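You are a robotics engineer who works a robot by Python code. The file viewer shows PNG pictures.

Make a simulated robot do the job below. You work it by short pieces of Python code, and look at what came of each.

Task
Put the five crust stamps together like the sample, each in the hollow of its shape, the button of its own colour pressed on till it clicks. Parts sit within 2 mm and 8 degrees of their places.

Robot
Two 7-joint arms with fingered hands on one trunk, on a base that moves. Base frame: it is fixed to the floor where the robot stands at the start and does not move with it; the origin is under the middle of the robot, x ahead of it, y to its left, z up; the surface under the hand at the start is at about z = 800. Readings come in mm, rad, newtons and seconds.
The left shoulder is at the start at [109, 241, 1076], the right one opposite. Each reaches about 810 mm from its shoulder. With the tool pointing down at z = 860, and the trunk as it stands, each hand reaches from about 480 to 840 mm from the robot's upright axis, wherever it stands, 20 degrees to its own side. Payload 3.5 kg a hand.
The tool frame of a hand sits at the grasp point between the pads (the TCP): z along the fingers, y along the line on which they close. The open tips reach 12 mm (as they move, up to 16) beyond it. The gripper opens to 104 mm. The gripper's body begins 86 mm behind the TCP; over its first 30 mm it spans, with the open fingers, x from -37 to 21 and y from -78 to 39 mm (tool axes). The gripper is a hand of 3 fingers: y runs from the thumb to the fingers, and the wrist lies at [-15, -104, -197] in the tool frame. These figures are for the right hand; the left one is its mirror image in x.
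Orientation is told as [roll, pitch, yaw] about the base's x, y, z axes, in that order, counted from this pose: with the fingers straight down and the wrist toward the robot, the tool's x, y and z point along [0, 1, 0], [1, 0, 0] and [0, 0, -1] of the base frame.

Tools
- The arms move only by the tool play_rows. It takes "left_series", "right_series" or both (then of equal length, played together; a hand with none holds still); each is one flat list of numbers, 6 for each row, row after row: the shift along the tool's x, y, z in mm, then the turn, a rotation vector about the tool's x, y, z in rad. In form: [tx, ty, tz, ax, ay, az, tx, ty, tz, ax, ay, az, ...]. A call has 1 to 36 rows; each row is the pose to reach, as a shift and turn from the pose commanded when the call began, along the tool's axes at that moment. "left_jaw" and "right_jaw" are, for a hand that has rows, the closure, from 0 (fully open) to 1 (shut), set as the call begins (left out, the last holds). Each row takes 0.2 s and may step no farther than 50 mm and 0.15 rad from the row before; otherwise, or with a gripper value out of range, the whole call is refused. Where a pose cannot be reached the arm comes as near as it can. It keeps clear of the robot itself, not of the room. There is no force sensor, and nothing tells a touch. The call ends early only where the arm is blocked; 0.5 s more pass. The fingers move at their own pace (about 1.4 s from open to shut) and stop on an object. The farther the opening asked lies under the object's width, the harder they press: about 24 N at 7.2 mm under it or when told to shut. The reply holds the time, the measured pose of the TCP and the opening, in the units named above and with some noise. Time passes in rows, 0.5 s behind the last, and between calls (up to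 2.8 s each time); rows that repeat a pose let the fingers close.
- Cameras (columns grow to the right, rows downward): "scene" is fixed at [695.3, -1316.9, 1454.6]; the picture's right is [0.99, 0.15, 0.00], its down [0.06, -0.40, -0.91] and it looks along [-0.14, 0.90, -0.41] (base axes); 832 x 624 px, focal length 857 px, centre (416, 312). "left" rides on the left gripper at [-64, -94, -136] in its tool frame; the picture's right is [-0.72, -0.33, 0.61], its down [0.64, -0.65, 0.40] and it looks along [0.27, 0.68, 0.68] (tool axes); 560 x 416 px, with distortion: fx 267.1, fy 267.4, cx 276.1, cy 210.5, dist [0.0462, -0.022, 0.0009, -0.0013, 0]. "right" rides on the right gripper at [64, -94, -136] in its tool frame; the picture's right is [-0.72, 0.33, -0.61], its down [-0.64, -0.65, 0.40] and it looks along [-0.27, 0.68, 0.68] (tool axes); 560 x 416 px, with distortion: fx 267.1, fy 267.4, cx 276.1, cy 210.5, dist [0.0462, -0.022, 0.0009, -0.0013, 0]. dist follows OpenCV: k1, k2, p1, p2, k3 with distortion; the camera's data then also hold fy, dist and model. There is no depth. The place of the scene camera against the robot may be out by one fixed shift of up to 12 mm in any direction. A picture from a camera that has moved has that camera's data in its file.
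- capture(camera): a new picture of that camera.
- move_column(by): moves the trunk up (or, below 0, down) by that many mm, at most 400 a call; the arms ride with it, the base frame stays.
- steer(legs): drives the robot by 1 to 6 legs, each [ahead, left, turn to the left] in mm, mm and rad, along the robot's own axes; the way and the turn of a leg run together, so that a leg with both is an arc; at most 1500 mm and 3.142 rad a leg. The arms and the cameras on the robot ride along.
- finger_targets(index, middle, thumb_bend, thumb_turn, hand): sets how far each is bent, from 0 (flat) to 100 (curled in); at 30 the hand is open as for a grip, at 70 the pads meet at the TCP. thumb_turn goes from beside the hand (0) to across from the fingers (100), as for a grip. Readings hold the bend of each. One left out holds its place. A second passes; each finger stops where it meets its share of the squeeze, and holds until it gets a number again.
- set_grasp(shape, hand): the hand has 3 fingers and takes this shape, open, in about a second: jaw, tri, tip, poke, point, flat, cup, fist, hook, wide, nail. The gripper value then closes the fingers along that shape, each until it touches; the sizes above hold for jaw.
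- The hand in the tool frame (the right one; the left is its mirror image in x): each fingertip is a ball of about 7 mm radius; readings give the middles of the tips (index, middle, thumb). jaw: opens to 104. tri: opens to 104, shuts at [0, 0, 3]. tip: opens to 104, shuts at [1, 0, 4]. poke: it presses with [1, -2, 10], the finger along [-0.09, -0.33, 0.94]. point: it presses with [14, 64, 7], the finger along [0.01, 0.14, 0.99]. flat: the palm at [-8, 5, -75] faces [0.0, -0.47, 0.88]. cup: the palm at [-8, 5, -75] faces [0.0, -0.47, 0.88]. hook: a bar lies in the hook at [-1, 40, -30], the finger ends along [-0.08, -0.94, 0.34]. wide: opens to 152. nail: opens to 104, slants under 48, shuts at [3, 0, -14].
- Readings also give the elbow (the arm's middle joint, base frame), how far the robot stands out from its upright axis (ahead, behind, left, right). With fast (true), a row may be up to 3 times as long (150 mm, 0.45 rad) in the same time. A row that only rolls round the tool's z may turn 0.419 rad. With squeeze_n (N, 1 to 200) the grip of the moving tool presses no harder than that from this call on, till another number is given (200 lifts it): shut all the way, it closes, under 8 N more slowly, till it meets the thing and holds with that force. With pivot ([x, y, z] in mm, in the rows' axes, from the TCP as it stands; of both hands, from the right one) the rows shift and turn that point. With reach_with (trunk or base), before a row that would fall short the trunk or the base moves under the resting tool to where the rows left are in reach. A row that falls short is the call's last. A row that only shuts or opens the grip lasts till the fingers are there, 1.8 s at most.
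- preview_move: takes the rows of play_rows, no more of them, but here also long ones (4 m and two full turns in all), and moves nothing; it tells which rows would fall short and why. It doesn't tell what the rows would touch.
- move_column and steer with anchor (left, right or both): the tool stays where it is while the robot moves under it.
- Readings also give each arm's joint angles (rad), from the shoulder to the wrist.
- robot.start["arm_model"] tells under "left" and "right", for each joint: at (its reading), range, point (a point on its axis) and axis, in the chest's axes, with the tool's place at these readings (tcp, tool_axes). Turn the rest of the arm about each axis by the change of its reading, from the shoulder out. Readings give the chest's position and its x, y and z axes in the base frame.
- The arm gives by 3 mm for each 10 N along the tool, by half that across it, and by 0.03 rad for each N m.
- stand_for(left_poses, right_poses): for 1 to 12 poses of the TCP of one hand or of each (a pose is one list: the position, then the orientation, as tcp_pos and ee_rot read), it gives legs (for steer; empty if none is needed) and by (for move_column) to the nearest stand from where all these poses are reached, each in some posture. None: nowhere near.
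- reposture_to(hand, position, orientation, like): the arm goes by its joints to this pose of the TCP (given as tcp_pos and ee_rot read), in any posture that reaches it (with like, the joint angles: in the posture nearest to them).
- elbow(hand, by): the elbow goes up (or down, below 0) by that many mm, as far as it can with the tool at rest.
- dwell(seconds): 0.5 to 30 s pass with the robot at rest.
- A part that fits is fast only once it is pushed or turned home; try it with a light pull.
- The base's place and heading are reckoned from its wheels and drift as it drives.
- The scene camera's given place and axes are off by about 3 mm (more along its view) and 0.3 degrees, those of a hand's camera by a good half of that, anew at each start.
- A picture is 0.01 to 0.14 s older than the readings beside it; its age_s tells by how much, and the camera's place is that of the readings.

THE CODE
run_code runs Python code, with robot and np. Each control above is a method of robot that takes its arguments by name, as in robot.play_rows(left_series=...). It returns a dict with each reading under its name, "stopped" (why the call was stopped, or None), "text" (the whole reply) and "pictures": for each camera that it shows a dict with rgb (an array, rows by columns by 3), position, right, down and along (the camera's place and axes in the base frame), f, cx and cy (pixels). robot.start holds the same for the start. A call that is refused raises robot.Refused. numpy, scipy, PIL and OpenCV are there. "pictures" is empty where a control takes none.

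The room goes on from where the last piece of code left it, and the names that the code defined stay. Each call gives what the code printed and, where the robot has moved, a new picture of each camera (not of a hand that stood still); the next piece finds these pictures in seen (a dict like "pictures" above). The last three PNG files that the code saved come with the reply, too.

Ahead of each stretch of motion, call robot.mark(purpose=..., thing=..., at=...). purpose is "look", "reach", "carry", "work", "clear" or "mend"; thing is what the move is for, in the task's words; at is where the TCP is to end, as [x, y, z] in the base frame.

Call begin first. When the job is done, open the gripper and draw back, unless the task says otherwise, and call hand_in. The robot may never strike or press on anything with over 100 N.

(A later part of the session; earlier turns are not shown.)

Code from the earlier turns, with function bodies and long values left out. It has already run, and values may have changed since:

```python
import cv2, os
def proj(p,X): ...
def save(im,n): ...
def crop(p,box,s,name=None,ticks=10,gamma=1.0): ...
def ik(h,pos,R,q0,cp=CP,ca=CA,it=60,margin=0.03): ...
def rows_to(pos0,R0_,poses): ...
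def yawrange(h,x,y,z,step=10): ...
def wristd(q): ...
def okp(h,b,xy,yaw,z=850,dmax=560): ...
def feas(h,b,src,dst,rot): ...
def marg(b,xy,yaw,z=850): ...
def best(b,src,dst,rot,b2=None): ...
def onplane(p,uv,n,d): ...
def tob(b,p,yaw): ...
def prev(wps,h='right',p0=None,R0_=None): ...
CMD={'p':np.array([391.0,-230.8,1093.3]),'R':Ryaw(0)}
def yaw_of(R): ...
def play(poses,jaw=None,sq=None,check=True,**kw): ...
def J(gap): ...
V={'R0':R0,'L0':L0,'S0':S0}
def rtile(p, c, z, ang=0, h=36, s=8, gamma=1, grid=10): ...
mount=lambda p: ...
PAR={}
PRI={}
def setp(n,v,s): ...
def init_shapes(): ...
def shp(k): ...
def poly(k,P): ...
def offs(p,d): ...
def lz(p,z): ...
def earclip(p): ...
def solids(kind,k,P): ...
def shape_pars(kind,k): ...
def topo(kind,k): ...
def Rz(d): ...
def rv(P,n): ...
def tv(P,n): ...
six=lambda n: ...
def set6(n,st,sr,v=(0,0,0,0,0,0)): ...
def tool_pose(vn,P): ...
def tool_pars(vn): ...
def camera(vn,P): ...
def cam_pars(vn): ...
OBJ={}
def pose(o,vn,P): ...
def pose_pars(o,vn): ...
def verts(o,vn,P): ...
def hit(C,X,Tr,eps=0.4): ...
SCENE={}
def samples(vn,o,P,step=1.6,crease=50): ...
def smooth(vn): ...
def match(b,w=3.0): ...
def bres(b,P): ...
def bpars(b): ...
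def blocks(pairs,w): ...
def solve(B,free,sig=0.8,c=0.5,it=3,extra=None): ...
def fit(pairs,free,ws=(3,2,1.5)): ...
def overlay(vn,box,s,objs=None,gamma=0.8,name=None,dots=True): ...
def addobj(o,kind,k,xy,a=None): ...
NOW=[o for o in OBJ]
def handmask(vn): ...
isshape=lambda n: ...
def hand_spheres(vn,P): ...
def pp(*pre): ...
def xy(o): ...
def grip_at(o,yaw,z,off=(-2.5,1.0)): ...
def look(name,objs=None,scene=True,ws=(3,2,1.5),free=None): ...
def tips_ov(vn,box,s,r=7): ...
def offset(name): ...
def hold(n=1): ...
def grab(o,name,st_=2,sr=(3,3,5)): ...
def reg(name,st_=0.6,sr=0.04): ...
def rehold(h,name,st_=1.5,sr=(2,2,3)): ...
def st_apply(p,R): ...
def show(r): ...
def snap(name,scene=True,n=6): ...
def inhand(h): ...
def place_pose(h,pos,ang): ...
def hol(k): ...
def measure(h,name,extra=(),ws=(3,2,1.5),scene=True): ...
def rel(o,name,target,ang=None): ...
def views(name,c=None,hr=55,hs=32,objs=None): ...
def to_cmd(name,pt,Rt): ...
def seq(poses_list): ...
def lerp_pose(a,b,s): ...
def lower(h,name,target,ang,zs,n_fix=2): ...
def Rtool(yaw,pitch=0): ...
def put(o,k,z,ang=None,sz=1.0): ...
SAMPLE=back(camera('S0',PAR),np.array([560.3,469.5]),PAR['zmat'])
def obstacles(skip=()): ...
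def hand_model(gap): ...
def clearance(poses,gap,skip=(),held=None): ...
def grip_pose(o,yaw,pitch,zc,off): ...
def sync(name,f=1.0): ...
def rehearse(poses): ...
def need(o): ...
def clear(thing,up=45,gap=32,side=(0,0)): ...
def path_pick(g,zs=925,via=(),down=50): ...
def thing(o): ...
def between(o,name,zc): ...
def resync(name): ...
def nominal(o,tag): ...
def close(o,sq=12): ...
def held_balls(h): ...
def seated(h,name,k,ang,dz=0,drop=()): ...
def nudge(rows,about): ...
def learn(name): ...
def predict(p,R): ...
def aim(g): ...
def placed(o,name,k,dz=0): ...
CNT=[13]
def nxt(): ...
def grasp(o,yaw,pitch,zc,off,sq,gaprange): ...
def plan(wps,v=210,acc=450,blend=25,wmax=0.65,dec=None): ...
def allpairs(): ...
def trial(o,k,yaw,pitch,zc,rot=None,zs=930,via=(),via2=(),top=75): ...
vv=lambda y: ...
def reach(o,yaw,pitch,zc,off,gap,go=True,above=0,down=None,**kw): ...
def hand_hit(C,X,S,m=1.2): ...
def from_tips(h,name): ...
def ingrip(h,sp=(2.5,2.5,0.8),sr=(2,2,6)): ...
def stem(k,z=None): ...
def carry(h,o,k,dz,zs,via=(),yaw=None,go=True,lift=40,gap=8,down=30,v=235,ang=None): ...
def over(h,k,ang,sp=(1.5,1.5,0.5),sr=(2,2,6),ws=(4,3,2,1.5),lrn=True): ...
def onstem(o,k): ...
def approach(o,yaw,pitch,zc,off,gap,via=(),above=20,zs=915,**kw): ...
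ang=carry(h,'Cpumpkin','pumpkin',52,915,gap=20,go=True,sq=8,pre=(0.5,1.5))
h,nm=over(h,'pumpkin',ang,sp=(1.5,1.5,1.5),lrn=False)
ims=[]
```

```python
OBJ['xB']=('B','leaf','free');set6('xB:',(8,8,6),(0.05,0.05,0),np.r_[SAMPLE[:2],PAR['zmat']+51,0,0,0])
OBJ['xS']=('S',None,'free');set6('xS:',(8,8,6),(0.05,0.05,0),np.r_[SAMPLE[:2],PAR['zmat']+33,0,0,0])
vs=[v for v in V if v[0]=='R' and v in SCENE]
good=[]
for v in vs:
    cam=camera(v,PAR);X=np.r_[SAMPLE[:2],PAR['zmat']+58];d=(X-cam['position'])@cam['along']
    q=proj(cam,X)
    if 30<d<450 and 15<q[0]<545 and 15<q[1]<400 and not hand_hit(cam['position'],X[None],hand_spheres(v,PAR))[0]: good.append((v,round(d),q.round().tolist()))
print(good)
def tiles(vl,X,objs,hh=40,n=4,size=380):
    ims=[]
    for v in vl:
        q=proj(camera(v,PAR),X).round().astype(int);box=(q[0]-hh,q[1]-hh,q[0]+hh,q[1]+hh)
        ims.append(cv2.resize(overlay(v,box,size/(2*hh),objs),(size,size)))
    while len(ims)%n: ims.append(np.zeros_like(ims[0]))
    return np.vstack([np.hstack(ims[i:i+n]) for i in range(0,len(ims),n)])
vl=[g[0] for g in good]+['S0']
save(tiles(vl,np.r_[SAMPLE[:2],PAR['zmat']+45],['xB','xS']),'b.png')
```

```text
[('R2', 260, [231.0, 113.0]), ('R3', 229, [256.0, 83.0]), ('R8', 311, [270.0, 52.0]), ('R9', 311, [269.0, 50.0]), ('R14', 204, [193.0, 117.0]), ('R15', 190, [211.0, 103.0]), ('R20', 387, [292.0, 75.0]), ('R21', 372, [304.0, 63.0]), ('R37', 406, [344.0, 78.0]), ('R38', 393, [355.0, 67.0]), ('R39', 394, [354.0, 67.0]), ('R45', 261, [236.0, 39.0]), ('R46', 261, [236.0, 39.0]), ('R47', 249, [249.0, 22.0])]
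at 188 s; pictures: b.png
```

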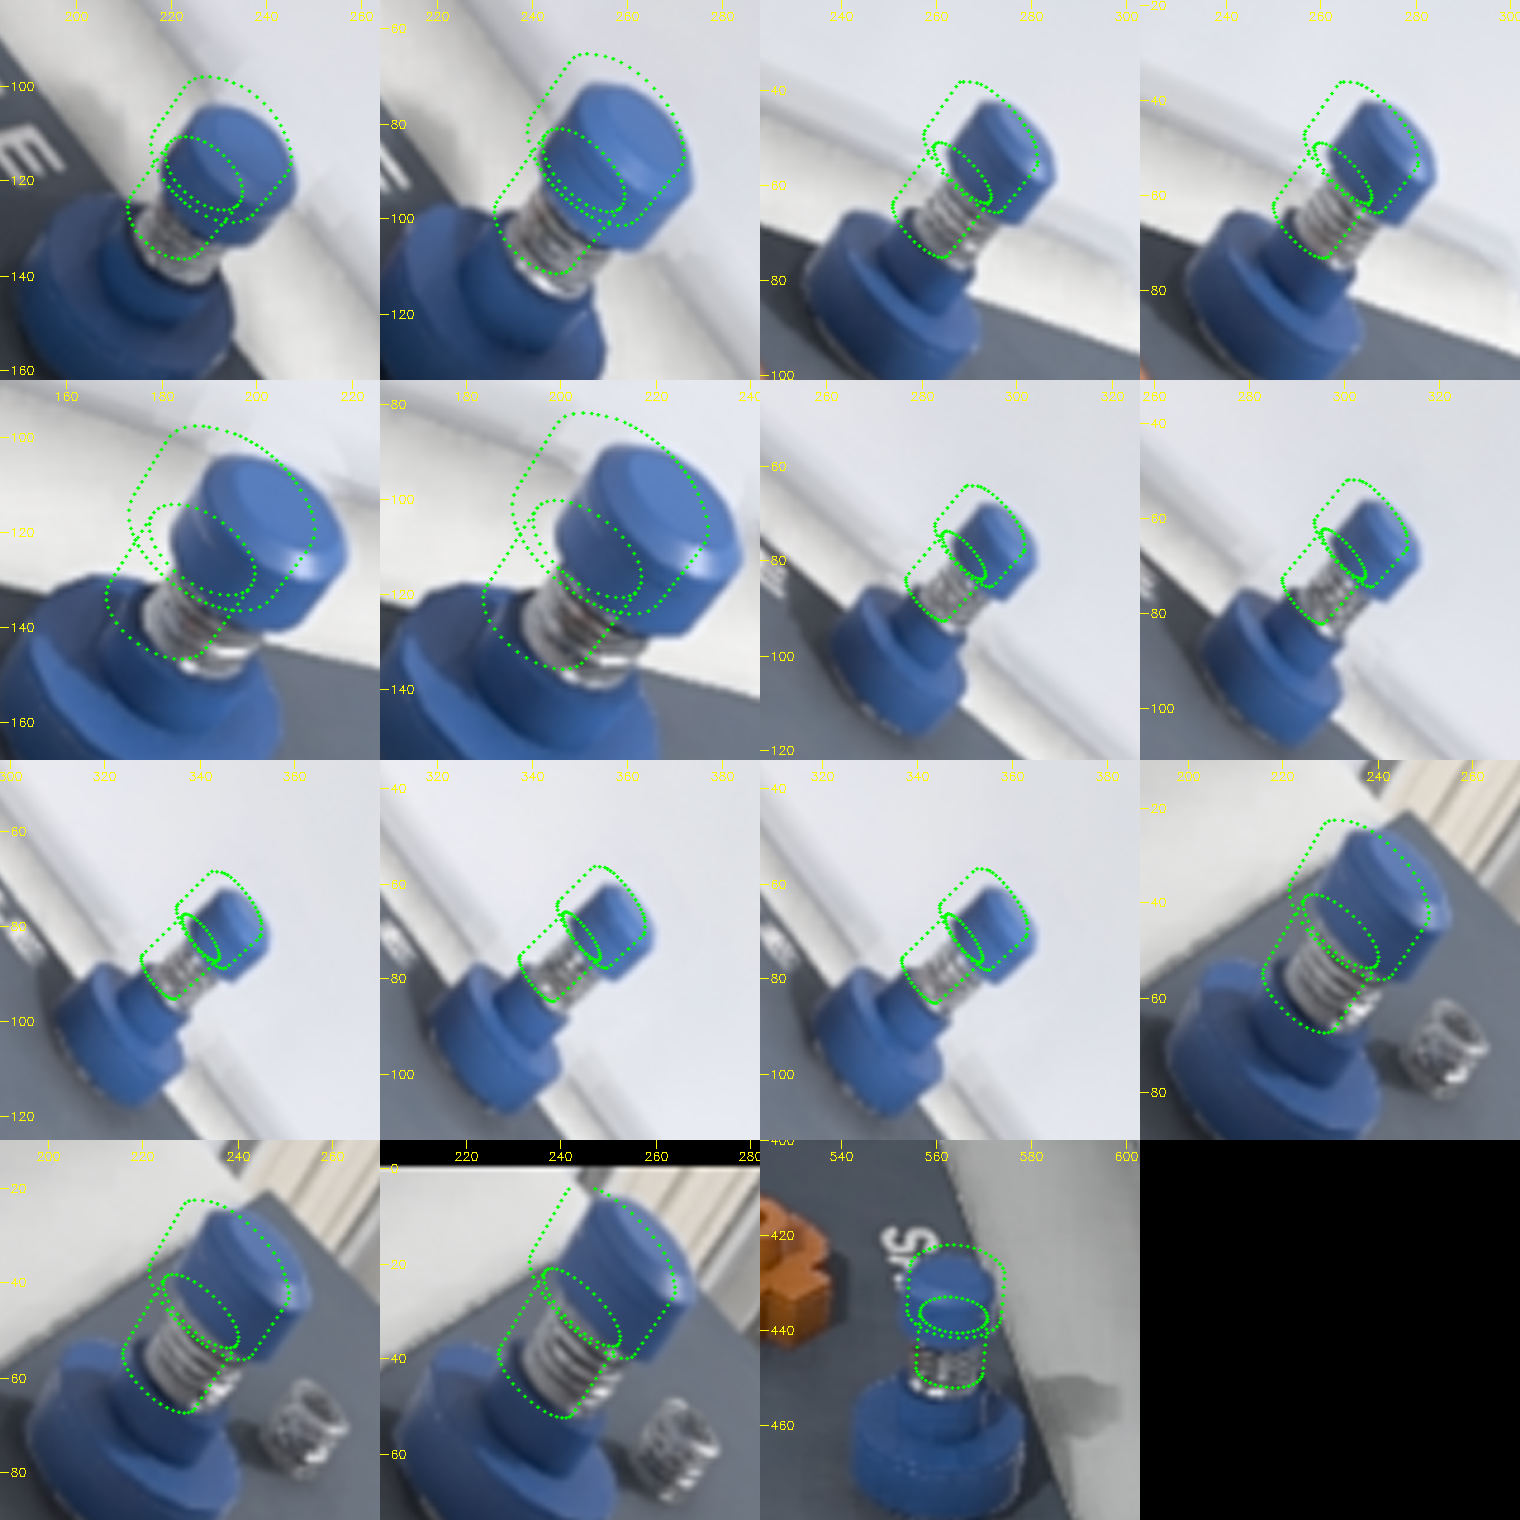

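```python
for n in ('xB','xS'):
    PAR[n+':x']=PRI[n+':x']=743.5;PAR[n+':y']=PRI[n+':y']=-363.5
PAR['xB:z']=PRI['xB:z']=PAR['zmat']+49.5
sv={v:list(SCENE[v]) for v in vl}
for v in vl: SCENE[v]=SCENE[v]+['xB']
print(fit([(v,'xB') for v in vl],lambda n:n.startswith('xB:'),(4,3,2,1.5))[0]);pp('xB:');print(PAR['xB:z']-PAR['zmat'])
for v in vl: SCENE[v]=sv[v]
PAR['xS:x'],PAR['xS:y']=PAR['xB:x'],PAR['xB:y'];PAR['xS:z']=PAR['xB:z']-17.3
OBJ['xC']=('C','pumpkin','free');set6('xC:',1,1,np.r_[PAR['xB:x'],PAR['xB:y'],PAR['xS:z']-28.76,0,0,0])
save(tiles(['R3','R14','R15','R45','R47','R8','R21','S0'],np.r_[PAR['xB:x'],PAR['xB:y'],PAR['zmat']+38],['xB','xS','xC'],hh=48),'b.png')
```

```text
0.51
{'xB:x': 743.89, 'xB:y': -365.98, 'xB:z': 862.23, 'xB:rx': -0.0, 'xB:ry': -0.0, 'xB:rz': 0.0}
51.48118386675321
at 188 s; pictures: b.png
```

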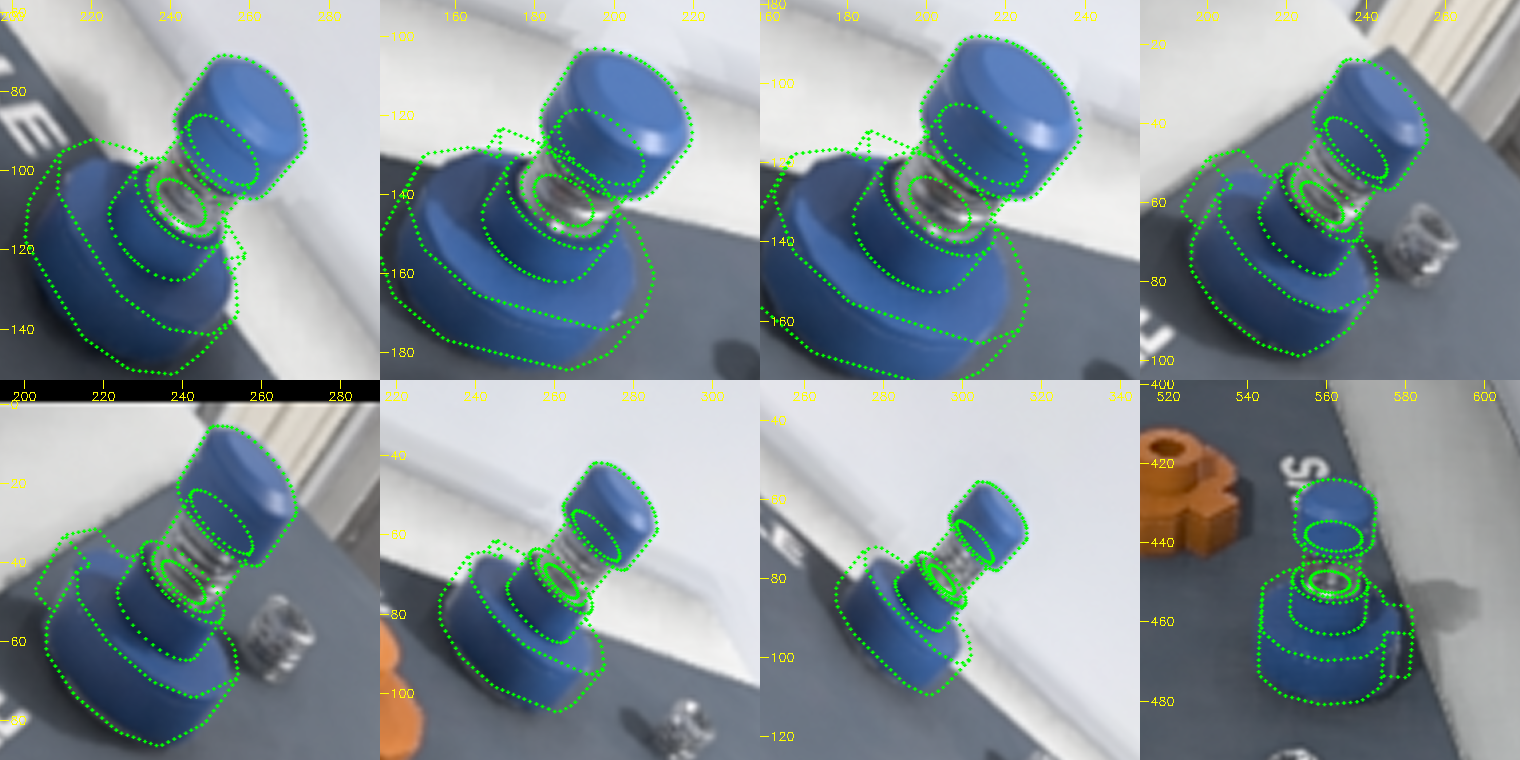

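```python
SAMPLE[:2]=[PAR['xB:x'],PAR['xB:y']]
def clr_at(g,gap,skip=()):
    sv=dict(CMD);CMD['p']=g[0]+[0,0,30];CMD['R']=g[1];c=clearance([g],gap,skip=skip);CMD.update(sv);return c
for o in ('S0','S1','S2','S3','S4'):
    print(o,xy(o).round(1),[(y,clr_at(grip_pose(o,y,-2,10.5,(-1.5,-1)),36,(o,))[0]) for y in (-60,-45,-30,-15,0,15,30,45)])
for k in ('leaf','acorn','heart','star','pumpkin'):
    print(k,[(y,rehearse([(stem(k)+[0,0,100],Rtool(y,-2)),(stem(k)+[0,0,43],Rtool(y,-2))])[:5]) for y in (-30,-10,10,30)])
print([ (o,xy(o).round()) for o in NOW if o[0]=='G'])
```

```text
S0 [ 630.1 -295.4] [(-60, ('sample', 58)), (-45, ('sample', 55)), (-30, ('sample', 56)), (-15, ('sample', 55)), (0, ('S1', 48)), (15, ('S1', 42)), (30, ('S1', 39)), (45, ('S1', 40))]
S1 [ 552.2 -341.7] [(-60, ('S3', -1)), (-45, ('S3', -1)), (-30, ('S3', 6)), (-15, ('S3', 16)), (0, ('S3', 25)), (15, ('G2', 28)), (30, ('S2', 27)), (45, ('S2', 20))]
S2 [ 527.5 -401.2] [(-60, ('G2', 19)), (-45, ('S3', 16)), (-30, ('S3', 6)), (-15, ('S3', -3)), (0, ('S3', -6)), (15, ('S3', -5)), (30, ('S3', -6)), (45, ('S3', 0))]
S3 [ 575.  -392.1] [(-60, ('S1', 7)), (-45, ('S1', 10)), (-30, ('S2', 16)), (-15, ('S2', 9)), (0, ('S2', 3)), (15, ('S2', 1)), (30, ('S2', 4)), (45, ('S2', 10))]
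S4 [ 734.3 -443.8] [(-60, ('sample', 21)), (-45, ('sample', 29)), (-30, ('sample', 37)), (-15, ('sample', 45)), (0, ('sample', 40)), (15, ('sample', 32)), (30, ('sample', 21)), (45, ('sample', 12))]
leaf [(-30, 'every'), (-10, 'every'), (10, 'every'), (30, 'every')]
acorn [(-30, 'every'), (-10, 'every'), (10, 'every'), (30, 'every')]
heart [(-30, 'every'), (-10, 'every'), (10, 'every'), (30, 'every')]
star [(-30, 'every'), (-10, 'every'), (10, 'every'), (30, 'every')]
pumpkin [(-30, 'every'), (-10, 'every'), (10, 'every'), (30, 'every')]
[('G0', array([ 453., -184.])), ('G1', array([ 469., -274.])), ('G2', array([ 485., -365.])), ('G3', array([ 501., -456.])), ('G4', array([ 517., -546.]))]
at 188 s; pictures: scene
```

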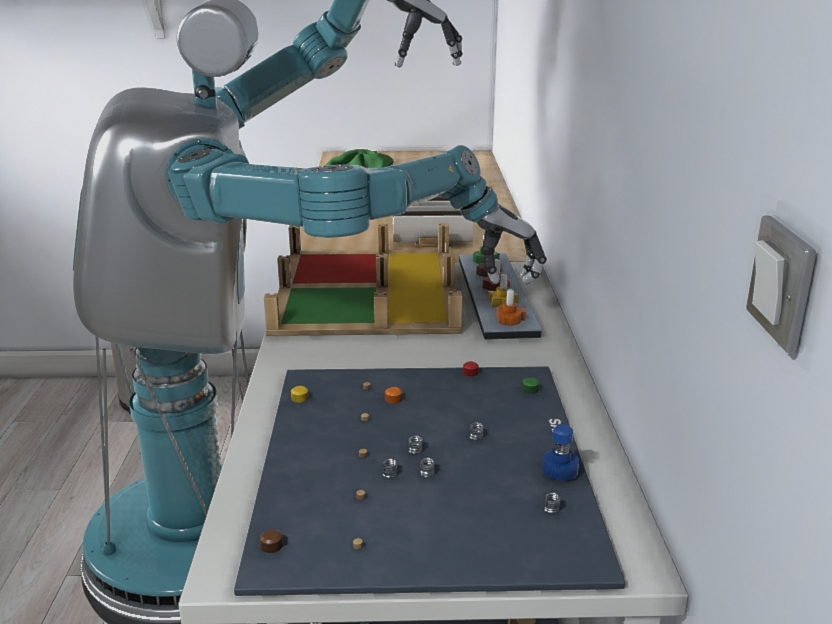

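```python
try: r=approach('S0',0,-2,10.5,(-1.8,-1.5),38,above=22)
except AssertionError as e: print('no',e)
```

```text
17 [('S0', 15), ('tPpumpkin', 23), ('wall', 44), ('tCpumpkin', 46)]
t 191.6 stopped None tcp [ 630.8 -293.   845.2] err [-3.6  0.2 -0.9] rot err [0.04 0.23 0.18] gap 39.0 tips [[5.8, 25.3, 3.8], [-10.9, 26.2, 4.5], [0.6, -27.8, 2.9]] q [2.147, 1.841, -1.918, 1.616, 1.333, -0.88, 0.246]
fit 0.28 tool [ 631.2 -293.   846.5] minus cmd [-3.2  0.2  0.5] rpy [ 0.03 -1.91  0.24]
{'v67:x': -0.14, 'v67:y': 0.09, 'v67:z': -0.43, 'v67:rx': -0.01, 'v67:ry': 0.0, 'v67:rz': 0.0}
moved [-0.05 -0.04]
{'S0:x': 630.05, 'S0:y': -295.42}
at 192 s; pictures: scene, right, a.png
```

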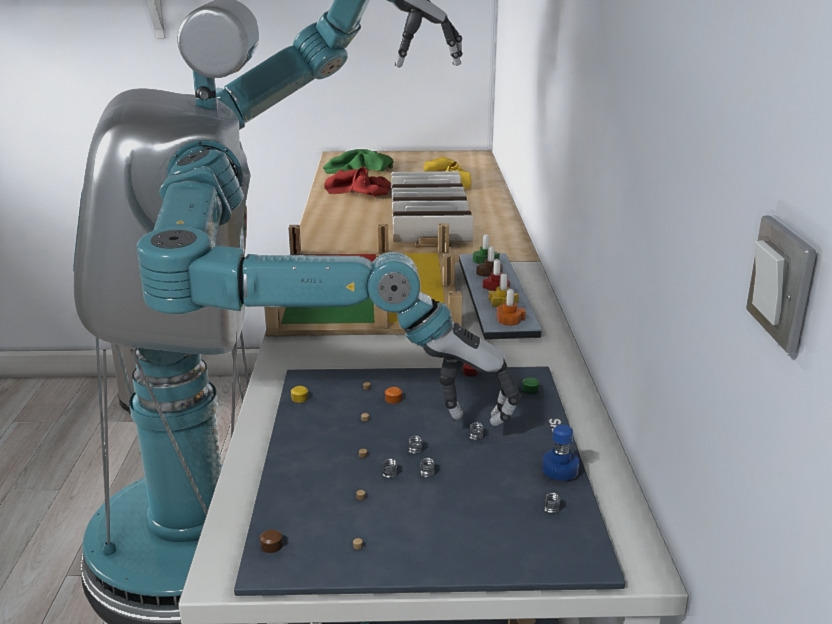

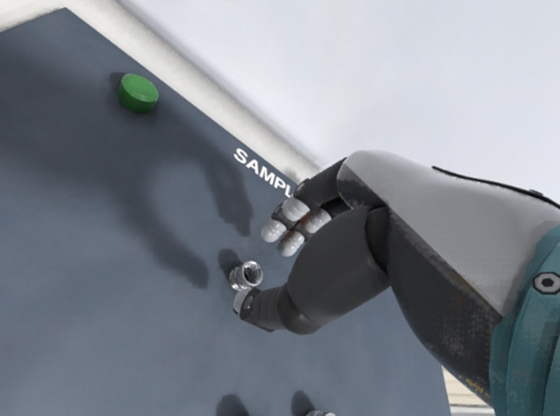

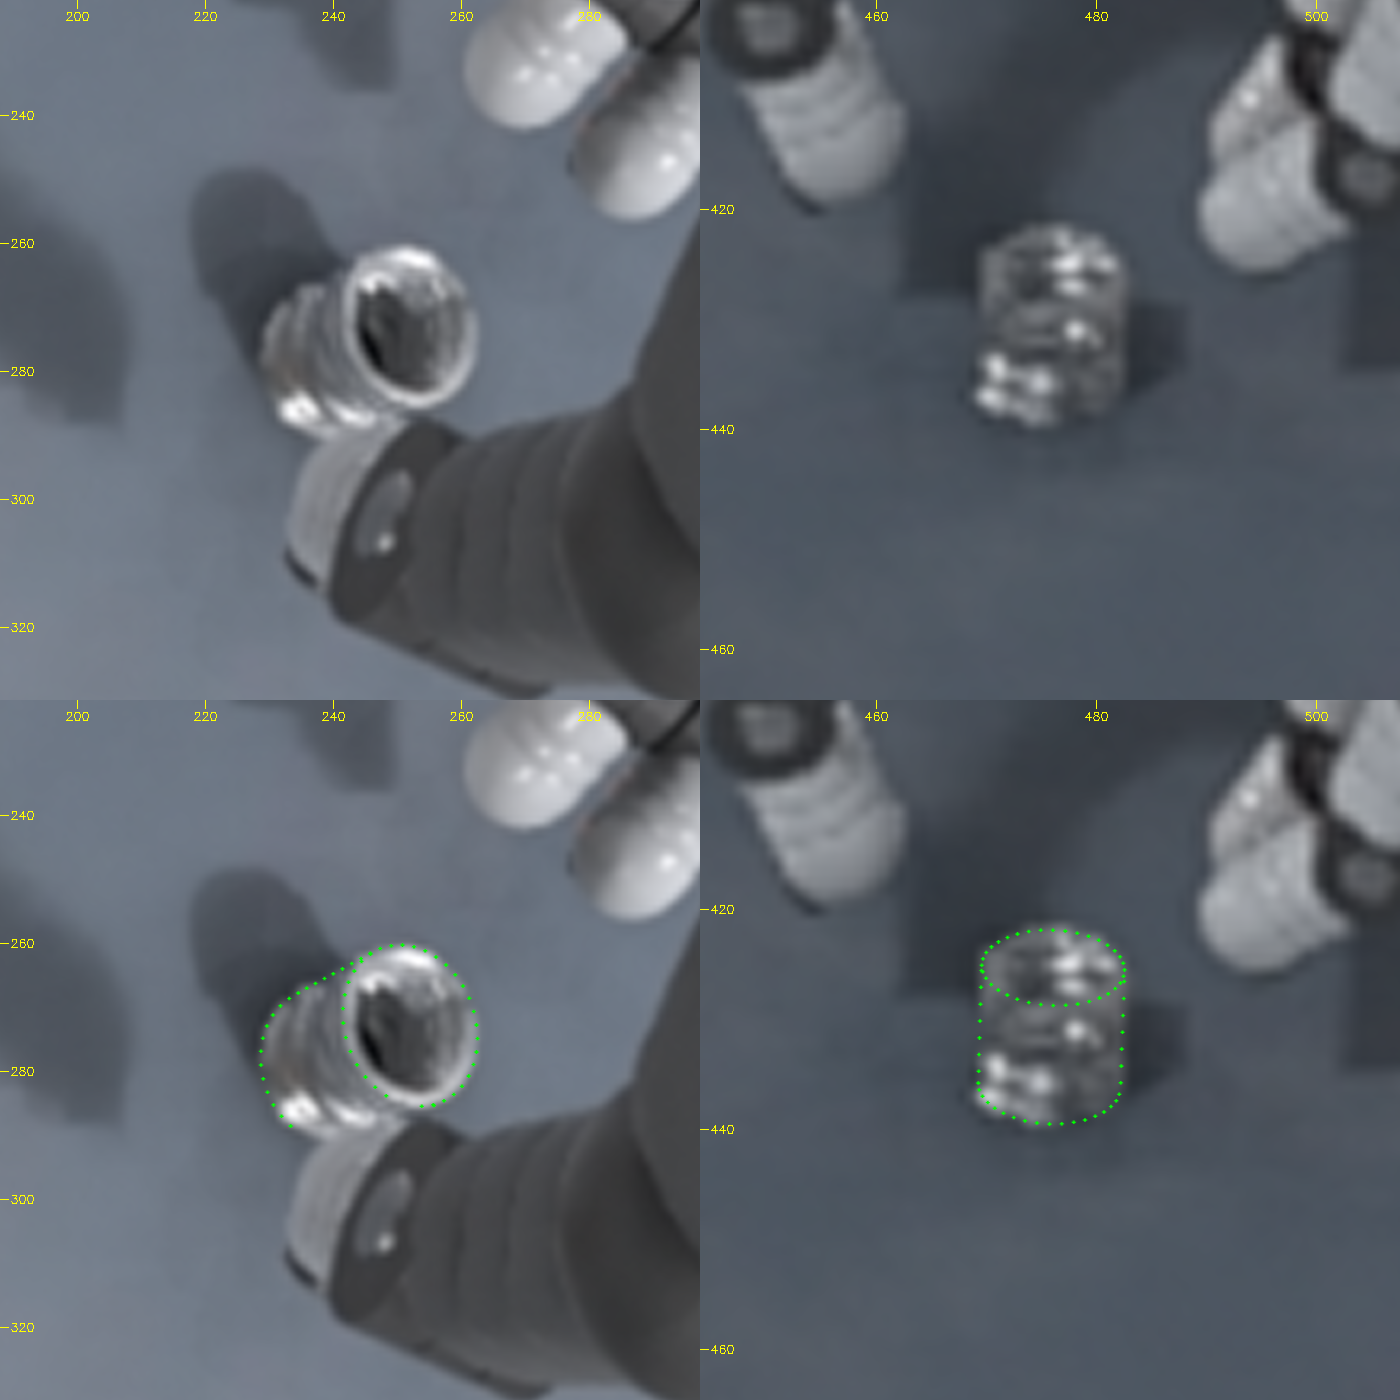

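```python
h=grasp('S0',0,-2,10.3,(-1.8,-1.5),8,(6,20))
h=ingrip(h,sr=(3,3,0));learn(str(CNT[0]))
```

```text
fit 0.31 tool [ 631.1 -293.   846.6] minus cmd [-3.3  0.2  0.5] rpy [ 0.03 -1.91  0.24]
{'v68:x': -0.18, 'v68:y': 0.08, 'v68:z': -0.41, 'v68:rx': -0.01, 'v68:ry': 0.0, 'v68:rz': 0.0}
offset [-3.3  0.2  0.5] predicted [-2.9 -0.3  0.5]
moved [-0. -0.]
{'S0:x': 630.05, 'S0:y': -295.42}
t 192.8 stopped None tcp [ 631.2 -295.   823.3] err [-3.5 -1.2 -0.6] rot err [0.04 0.34 0.18] gap 39.0 tips [[5.8, 25.3, 3.8], [-10.9, 26.2, 4.5], [0.6, -27.8, 2.9]] q [2.115, 1.829, -1.974, 1.595, 1.335, -0.794, 0.257]
t 194.6 stopped None tcp [ 631.7 -295.   823.6] err [-3.  -1.2 -0.3] rot err [0.09 0.11 0.12] gap 11.9 tips [[6.1, 12.8, 4.0], [-10.7, 11.1, 4.1], [0.4, -13.8, 3.1]] q [2.115, 1.827, -1.972, 1.595, 1.335, -0.794, 0.257]
fit 0.19 tool [ 632.1 -294.5  824.1] minus cmd [-2.6 -0.7  0.3] rpy [ 0.03 -1.9   0.33]
{'v69:x': 0.23, 'v69:y': 0.46, 'v69:z': 0.49, 'v69:rx': 0.01, 'v69:ry': -0.0, 'v69:rz': -0.0}
axis from tips [-1.2  0.3]
{'hS69:x': -1.0, 'hS69:y': -1.95, 'hS69:z': -13.52, 'hS69:rx': 2.05, 'hS69:ry': 1.83, 'hS69:rz': 0.0}
fit 0.33 sd [0.71, 0.52, 0.6, 1.9, 2.37, 0.0]
offset [-2.6 -0.7  0.3] predicted [-3.  -0.2  0.5]
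at 195 s; pictures: scene, right, a.png
```

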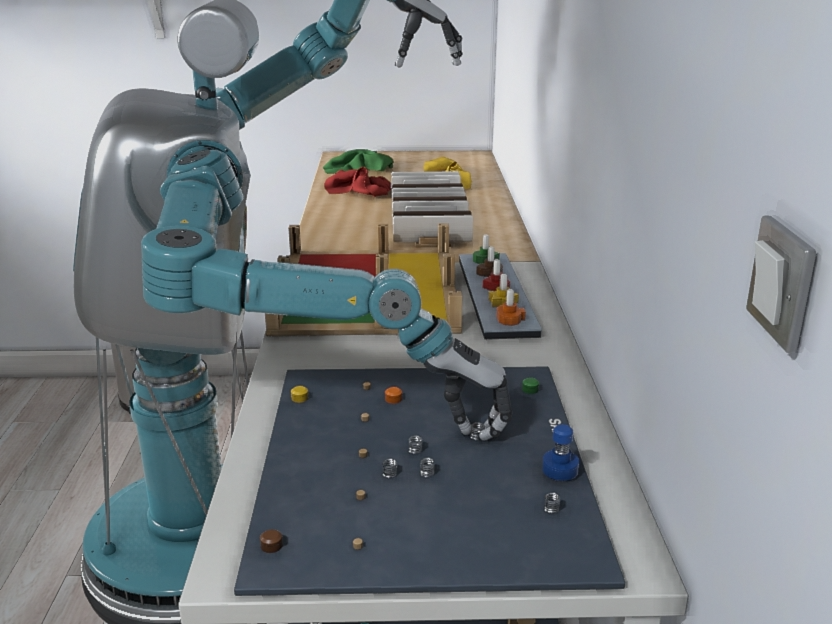

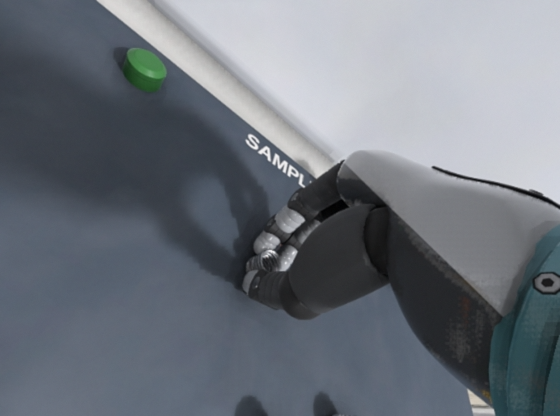

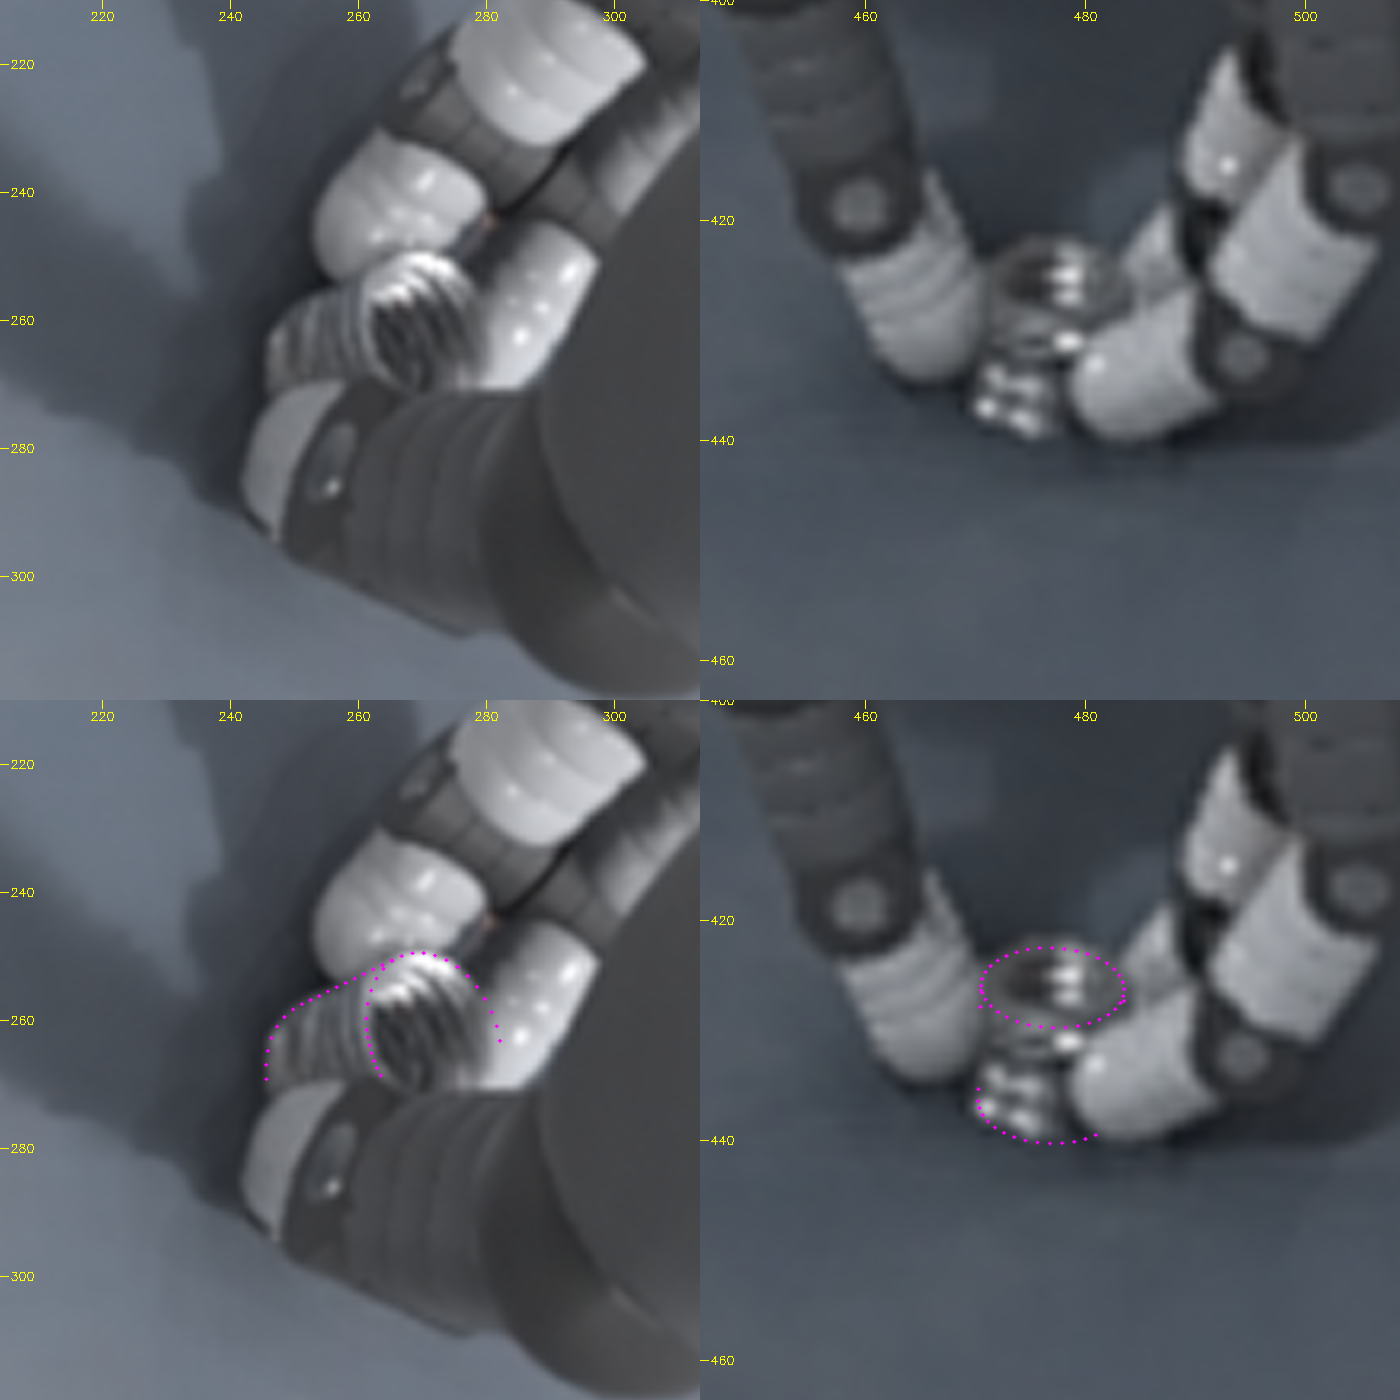

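```python
PAR[h+':rx']=0.5
def carry_ok(h,o,k,dz,zs,**kw):
    import io,contextlib
    buf=io.StringIO()
    with contextlib.redirect_stdout(buf): carry(h,o,k,dz,zs,go=False,**kw)
    t=buf.getvalue();assert 'every row' in t,t
    return carry(h,o,k,dz,zs,go=True,**kw)
try:
    ang=carry_ok(h,'S0','leaf',62,912,gap=14,yaw=15,sq=6,down=20)
    h,nm=over(h,'leaf',None,sp=(1.2,1.2,0.7),sr=(4,4,0))
except AssertionError as e: print('no',e)
```

```text
24 place yaw 15 [('frame', 28), ('tPacorn', 30), ('tPheart', 31), ('tPstar', 34)]
t 199.7 stopped None tcp [591.6 375.  894. ] err [-3.3  0.8  1.6] rot err [ 0.38  0.23 -0.1 ] gap 11.0 tips [[5.5, 12.0, 3.6], [-10.9, 10.9, 2.7], [0.4, -13.8, 3.1]] q [1.97, 0.168, -1.766, 1.342, 1.079, -1.295, 1.431]
{'hS70:x': -0.91, 'hS70:y': -2.11, 'hS70:z': -13.39, 'hS70:rx': 2.79, 'hS70:ry': 1.66, 'hS70:rz': 0.0}
fit 0.32 sd [0.79, 0.67, 0.58, 2.36, 2.65, 0.0]
hS70 off [ 3.200e-01 -3.000e-02  6.251e+01] lean xy deg [ 0.43 -2.58] turn None
offset [-3.   0.6  1.9] predicted [-3.2  0.5  1.5]
at 200 s; pictures: scene, right, a.png
```

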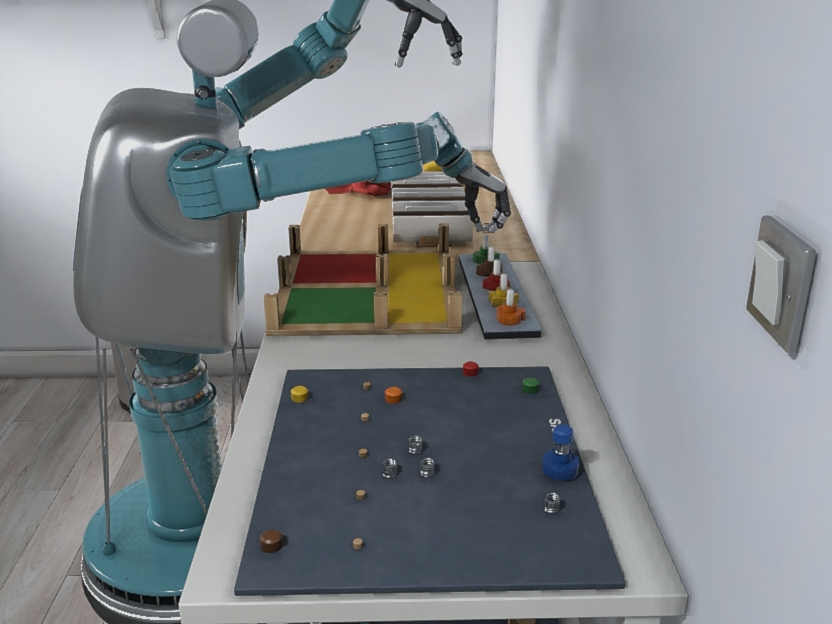

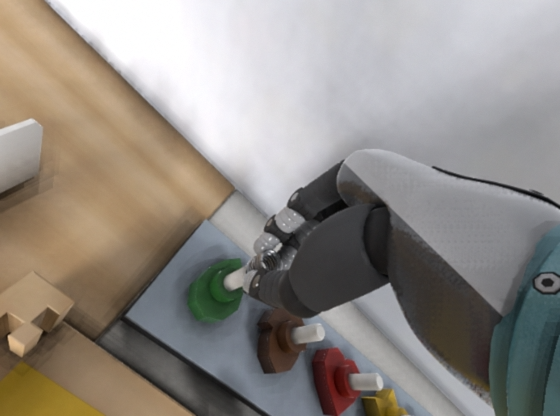

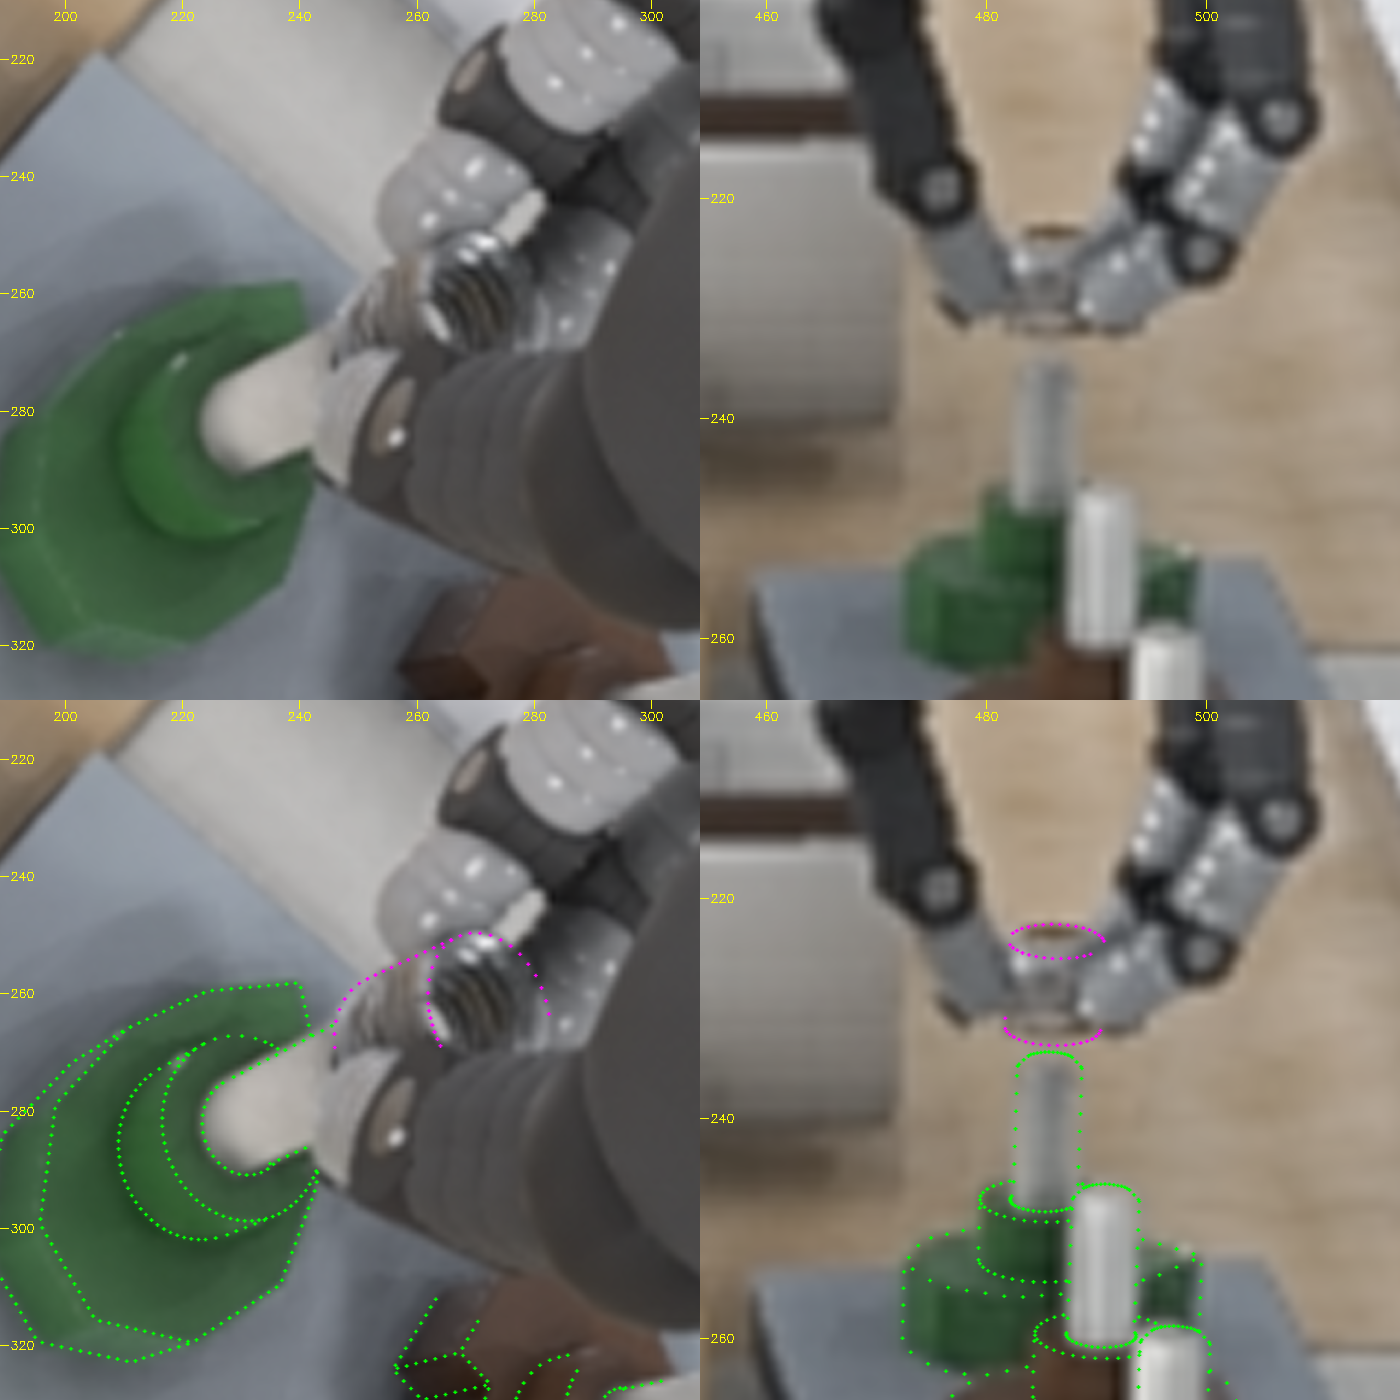

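```python
PAR[h+':rx']=0.8
r=play(lower(h,nm,stem('leaf'),None,[60,57.5,55,52,48],n_fix=1))
h,nm=over(h,'leaf',None,sp=(1.2,1.2,1.5),sr=(4,4,0),lrn=False)
```

```text
t 201.1 stopped None tcp [591.7 374.3 876.7] err [-2.9 -0.1 -1.2] rot err [-0.1  -0.04 -0.08] gap 11.0 tips [[5.5, 12.0, 3.6], [-10.9, 10.9, 2.7], [0.4, -13.8, 3.1]] q [1.944, 0.152, -1.78, 1.323, 1.059, -1.288, 1.433]
{'hS71:x': -0.8, 'hS71:y': -2.2, 'hS71:z': -13.37, 'hS71:rx': 3.13, 'hS71:ry': 1.62, 'hS71:rz': 0.0}
fit 0.35 sd [0.83, 0.62, 0.86, 2.04, 2.74, 0.0]
hS71 off [ 1.27 -0.09 46.8 ] lean xy deg [ 0.34 -1.93] turn None
offset [-1.9  0.6  0.7]
at 201 s; pictures: scene, right, a.png
```

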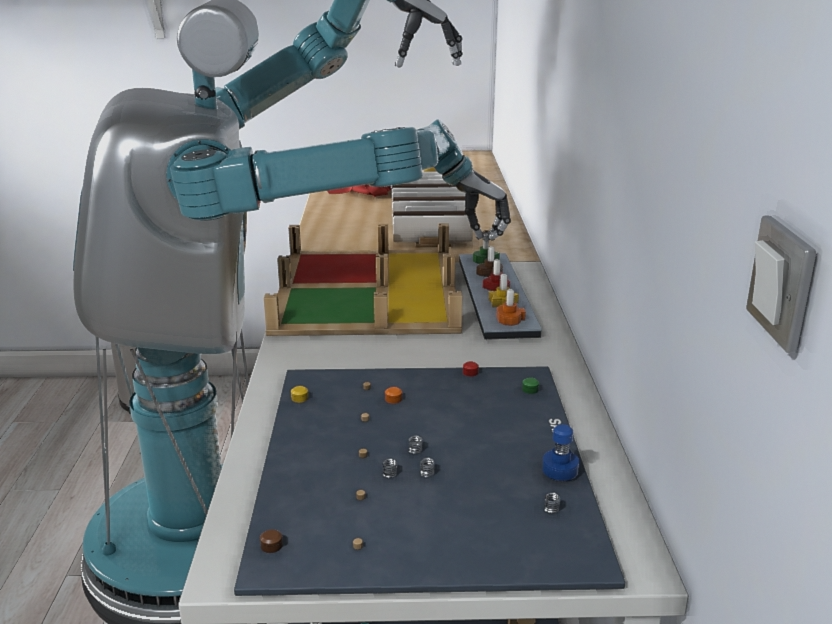

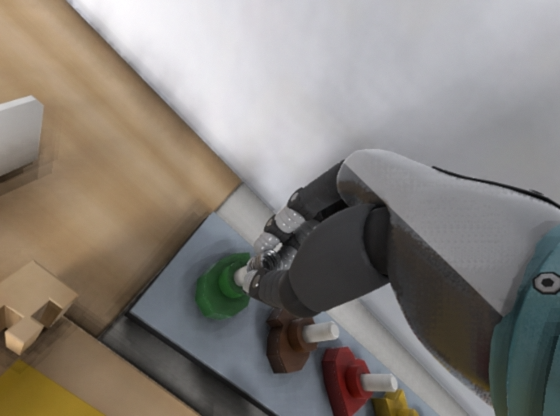

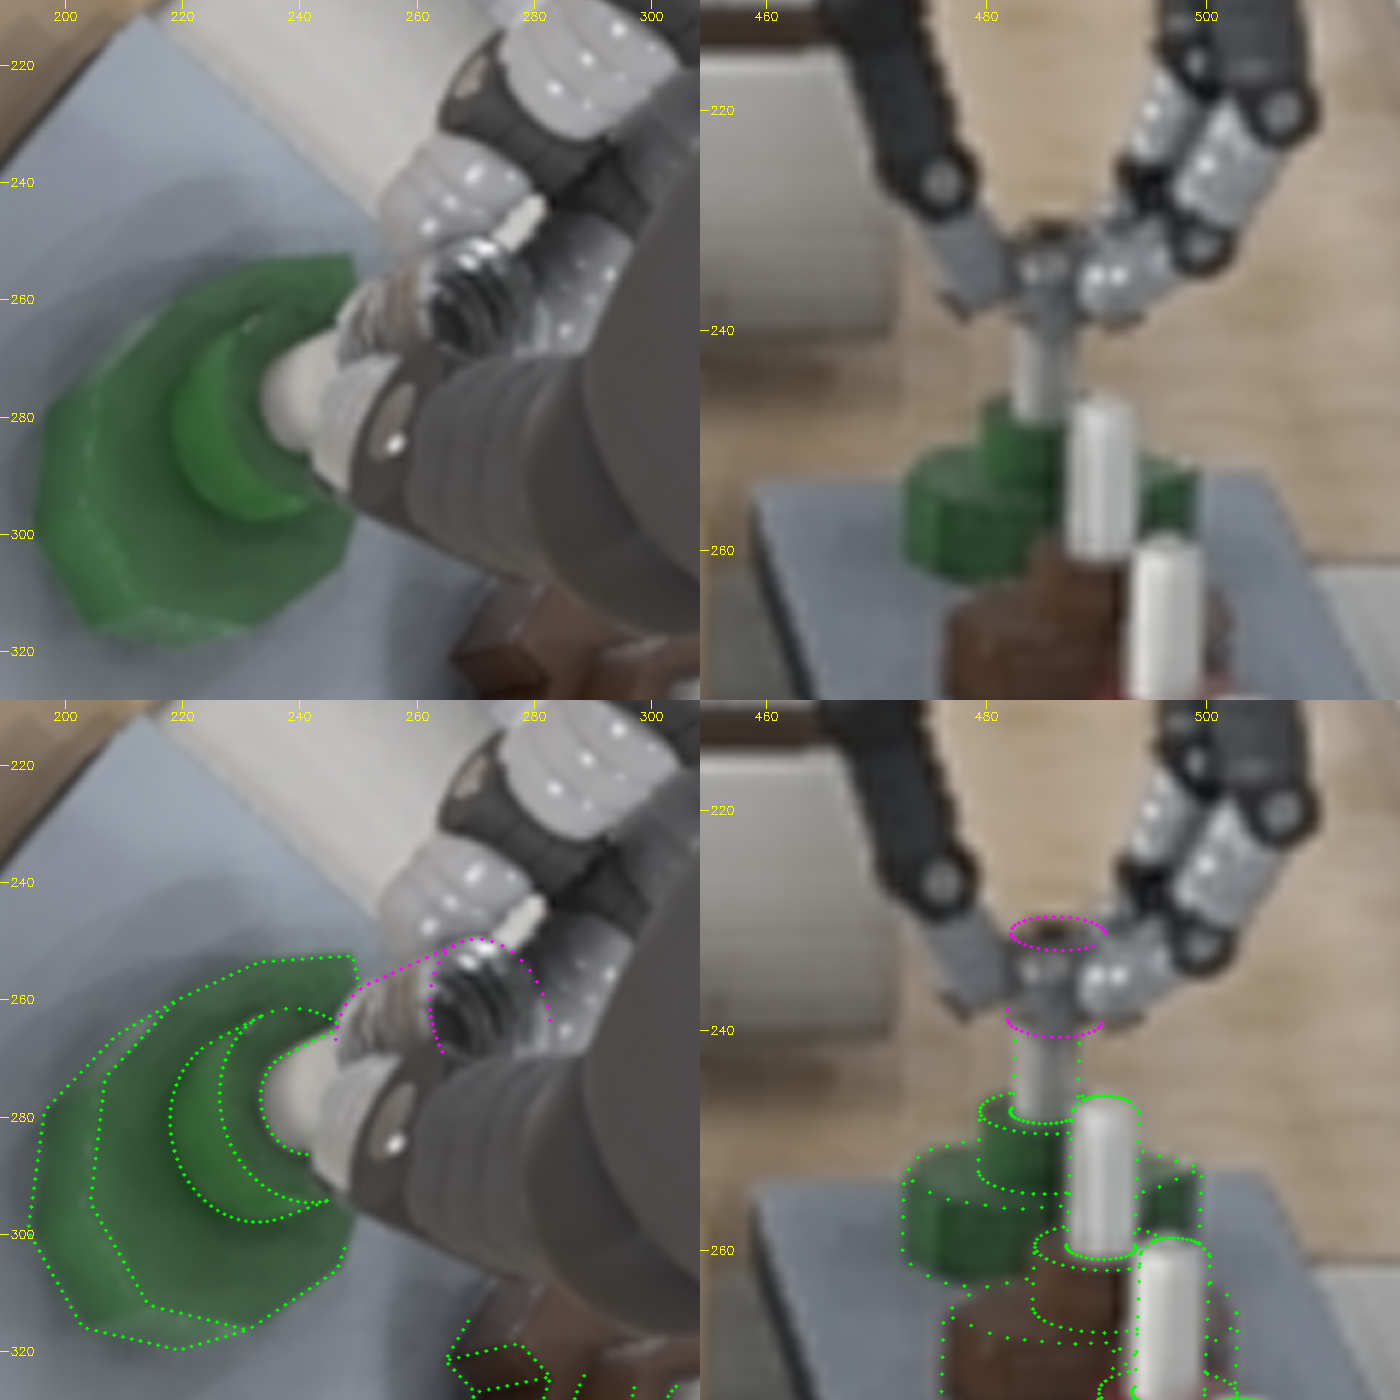

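```python
PAR[h+':rx']=1.0
r=play(lower(h,nm,stem('leaf')+[0.3,0,0],None,[43.5,38,33.5,30.5,29.3],n_fix=1))
h,nm=over(h,'leaf',None,sp=(1.2,1.2,1.5),sr=(4,4,0),lrn=False)
```

```text
t 202.1 stopped None tcp [591.5 376.  863. ] err [-2.2  1.5  2.6] rot err [-0.03 -0.31 -0.02] gap 11.0 tips [[5.5, 12.0, 3.6], [-10.9, 10.9, 2.7], [0.4, -13.8, 3.1]] q [1.915, 0.147, -1.791, 1.319, 1.031, -1.274, 1.45]
{'hS72:x': -0.77, 'hS72:y': -2.07, 'hS72:z': -13.22, 'hS72:rx': 2.78, 'hS72:ry': 1.65, 'hS72:rz': 0.0}
fit 0.37 sd [0.81, 0.54, 0.99, 2.03, 3.26, 0.0]
hS72 off [ 0.58  1.09 31.39] lean xy deg [ 0.27 -1.57] turn None
offset [-1.7  1.6  2.6]
at 202 s; pictures: scene, right, a.png
```

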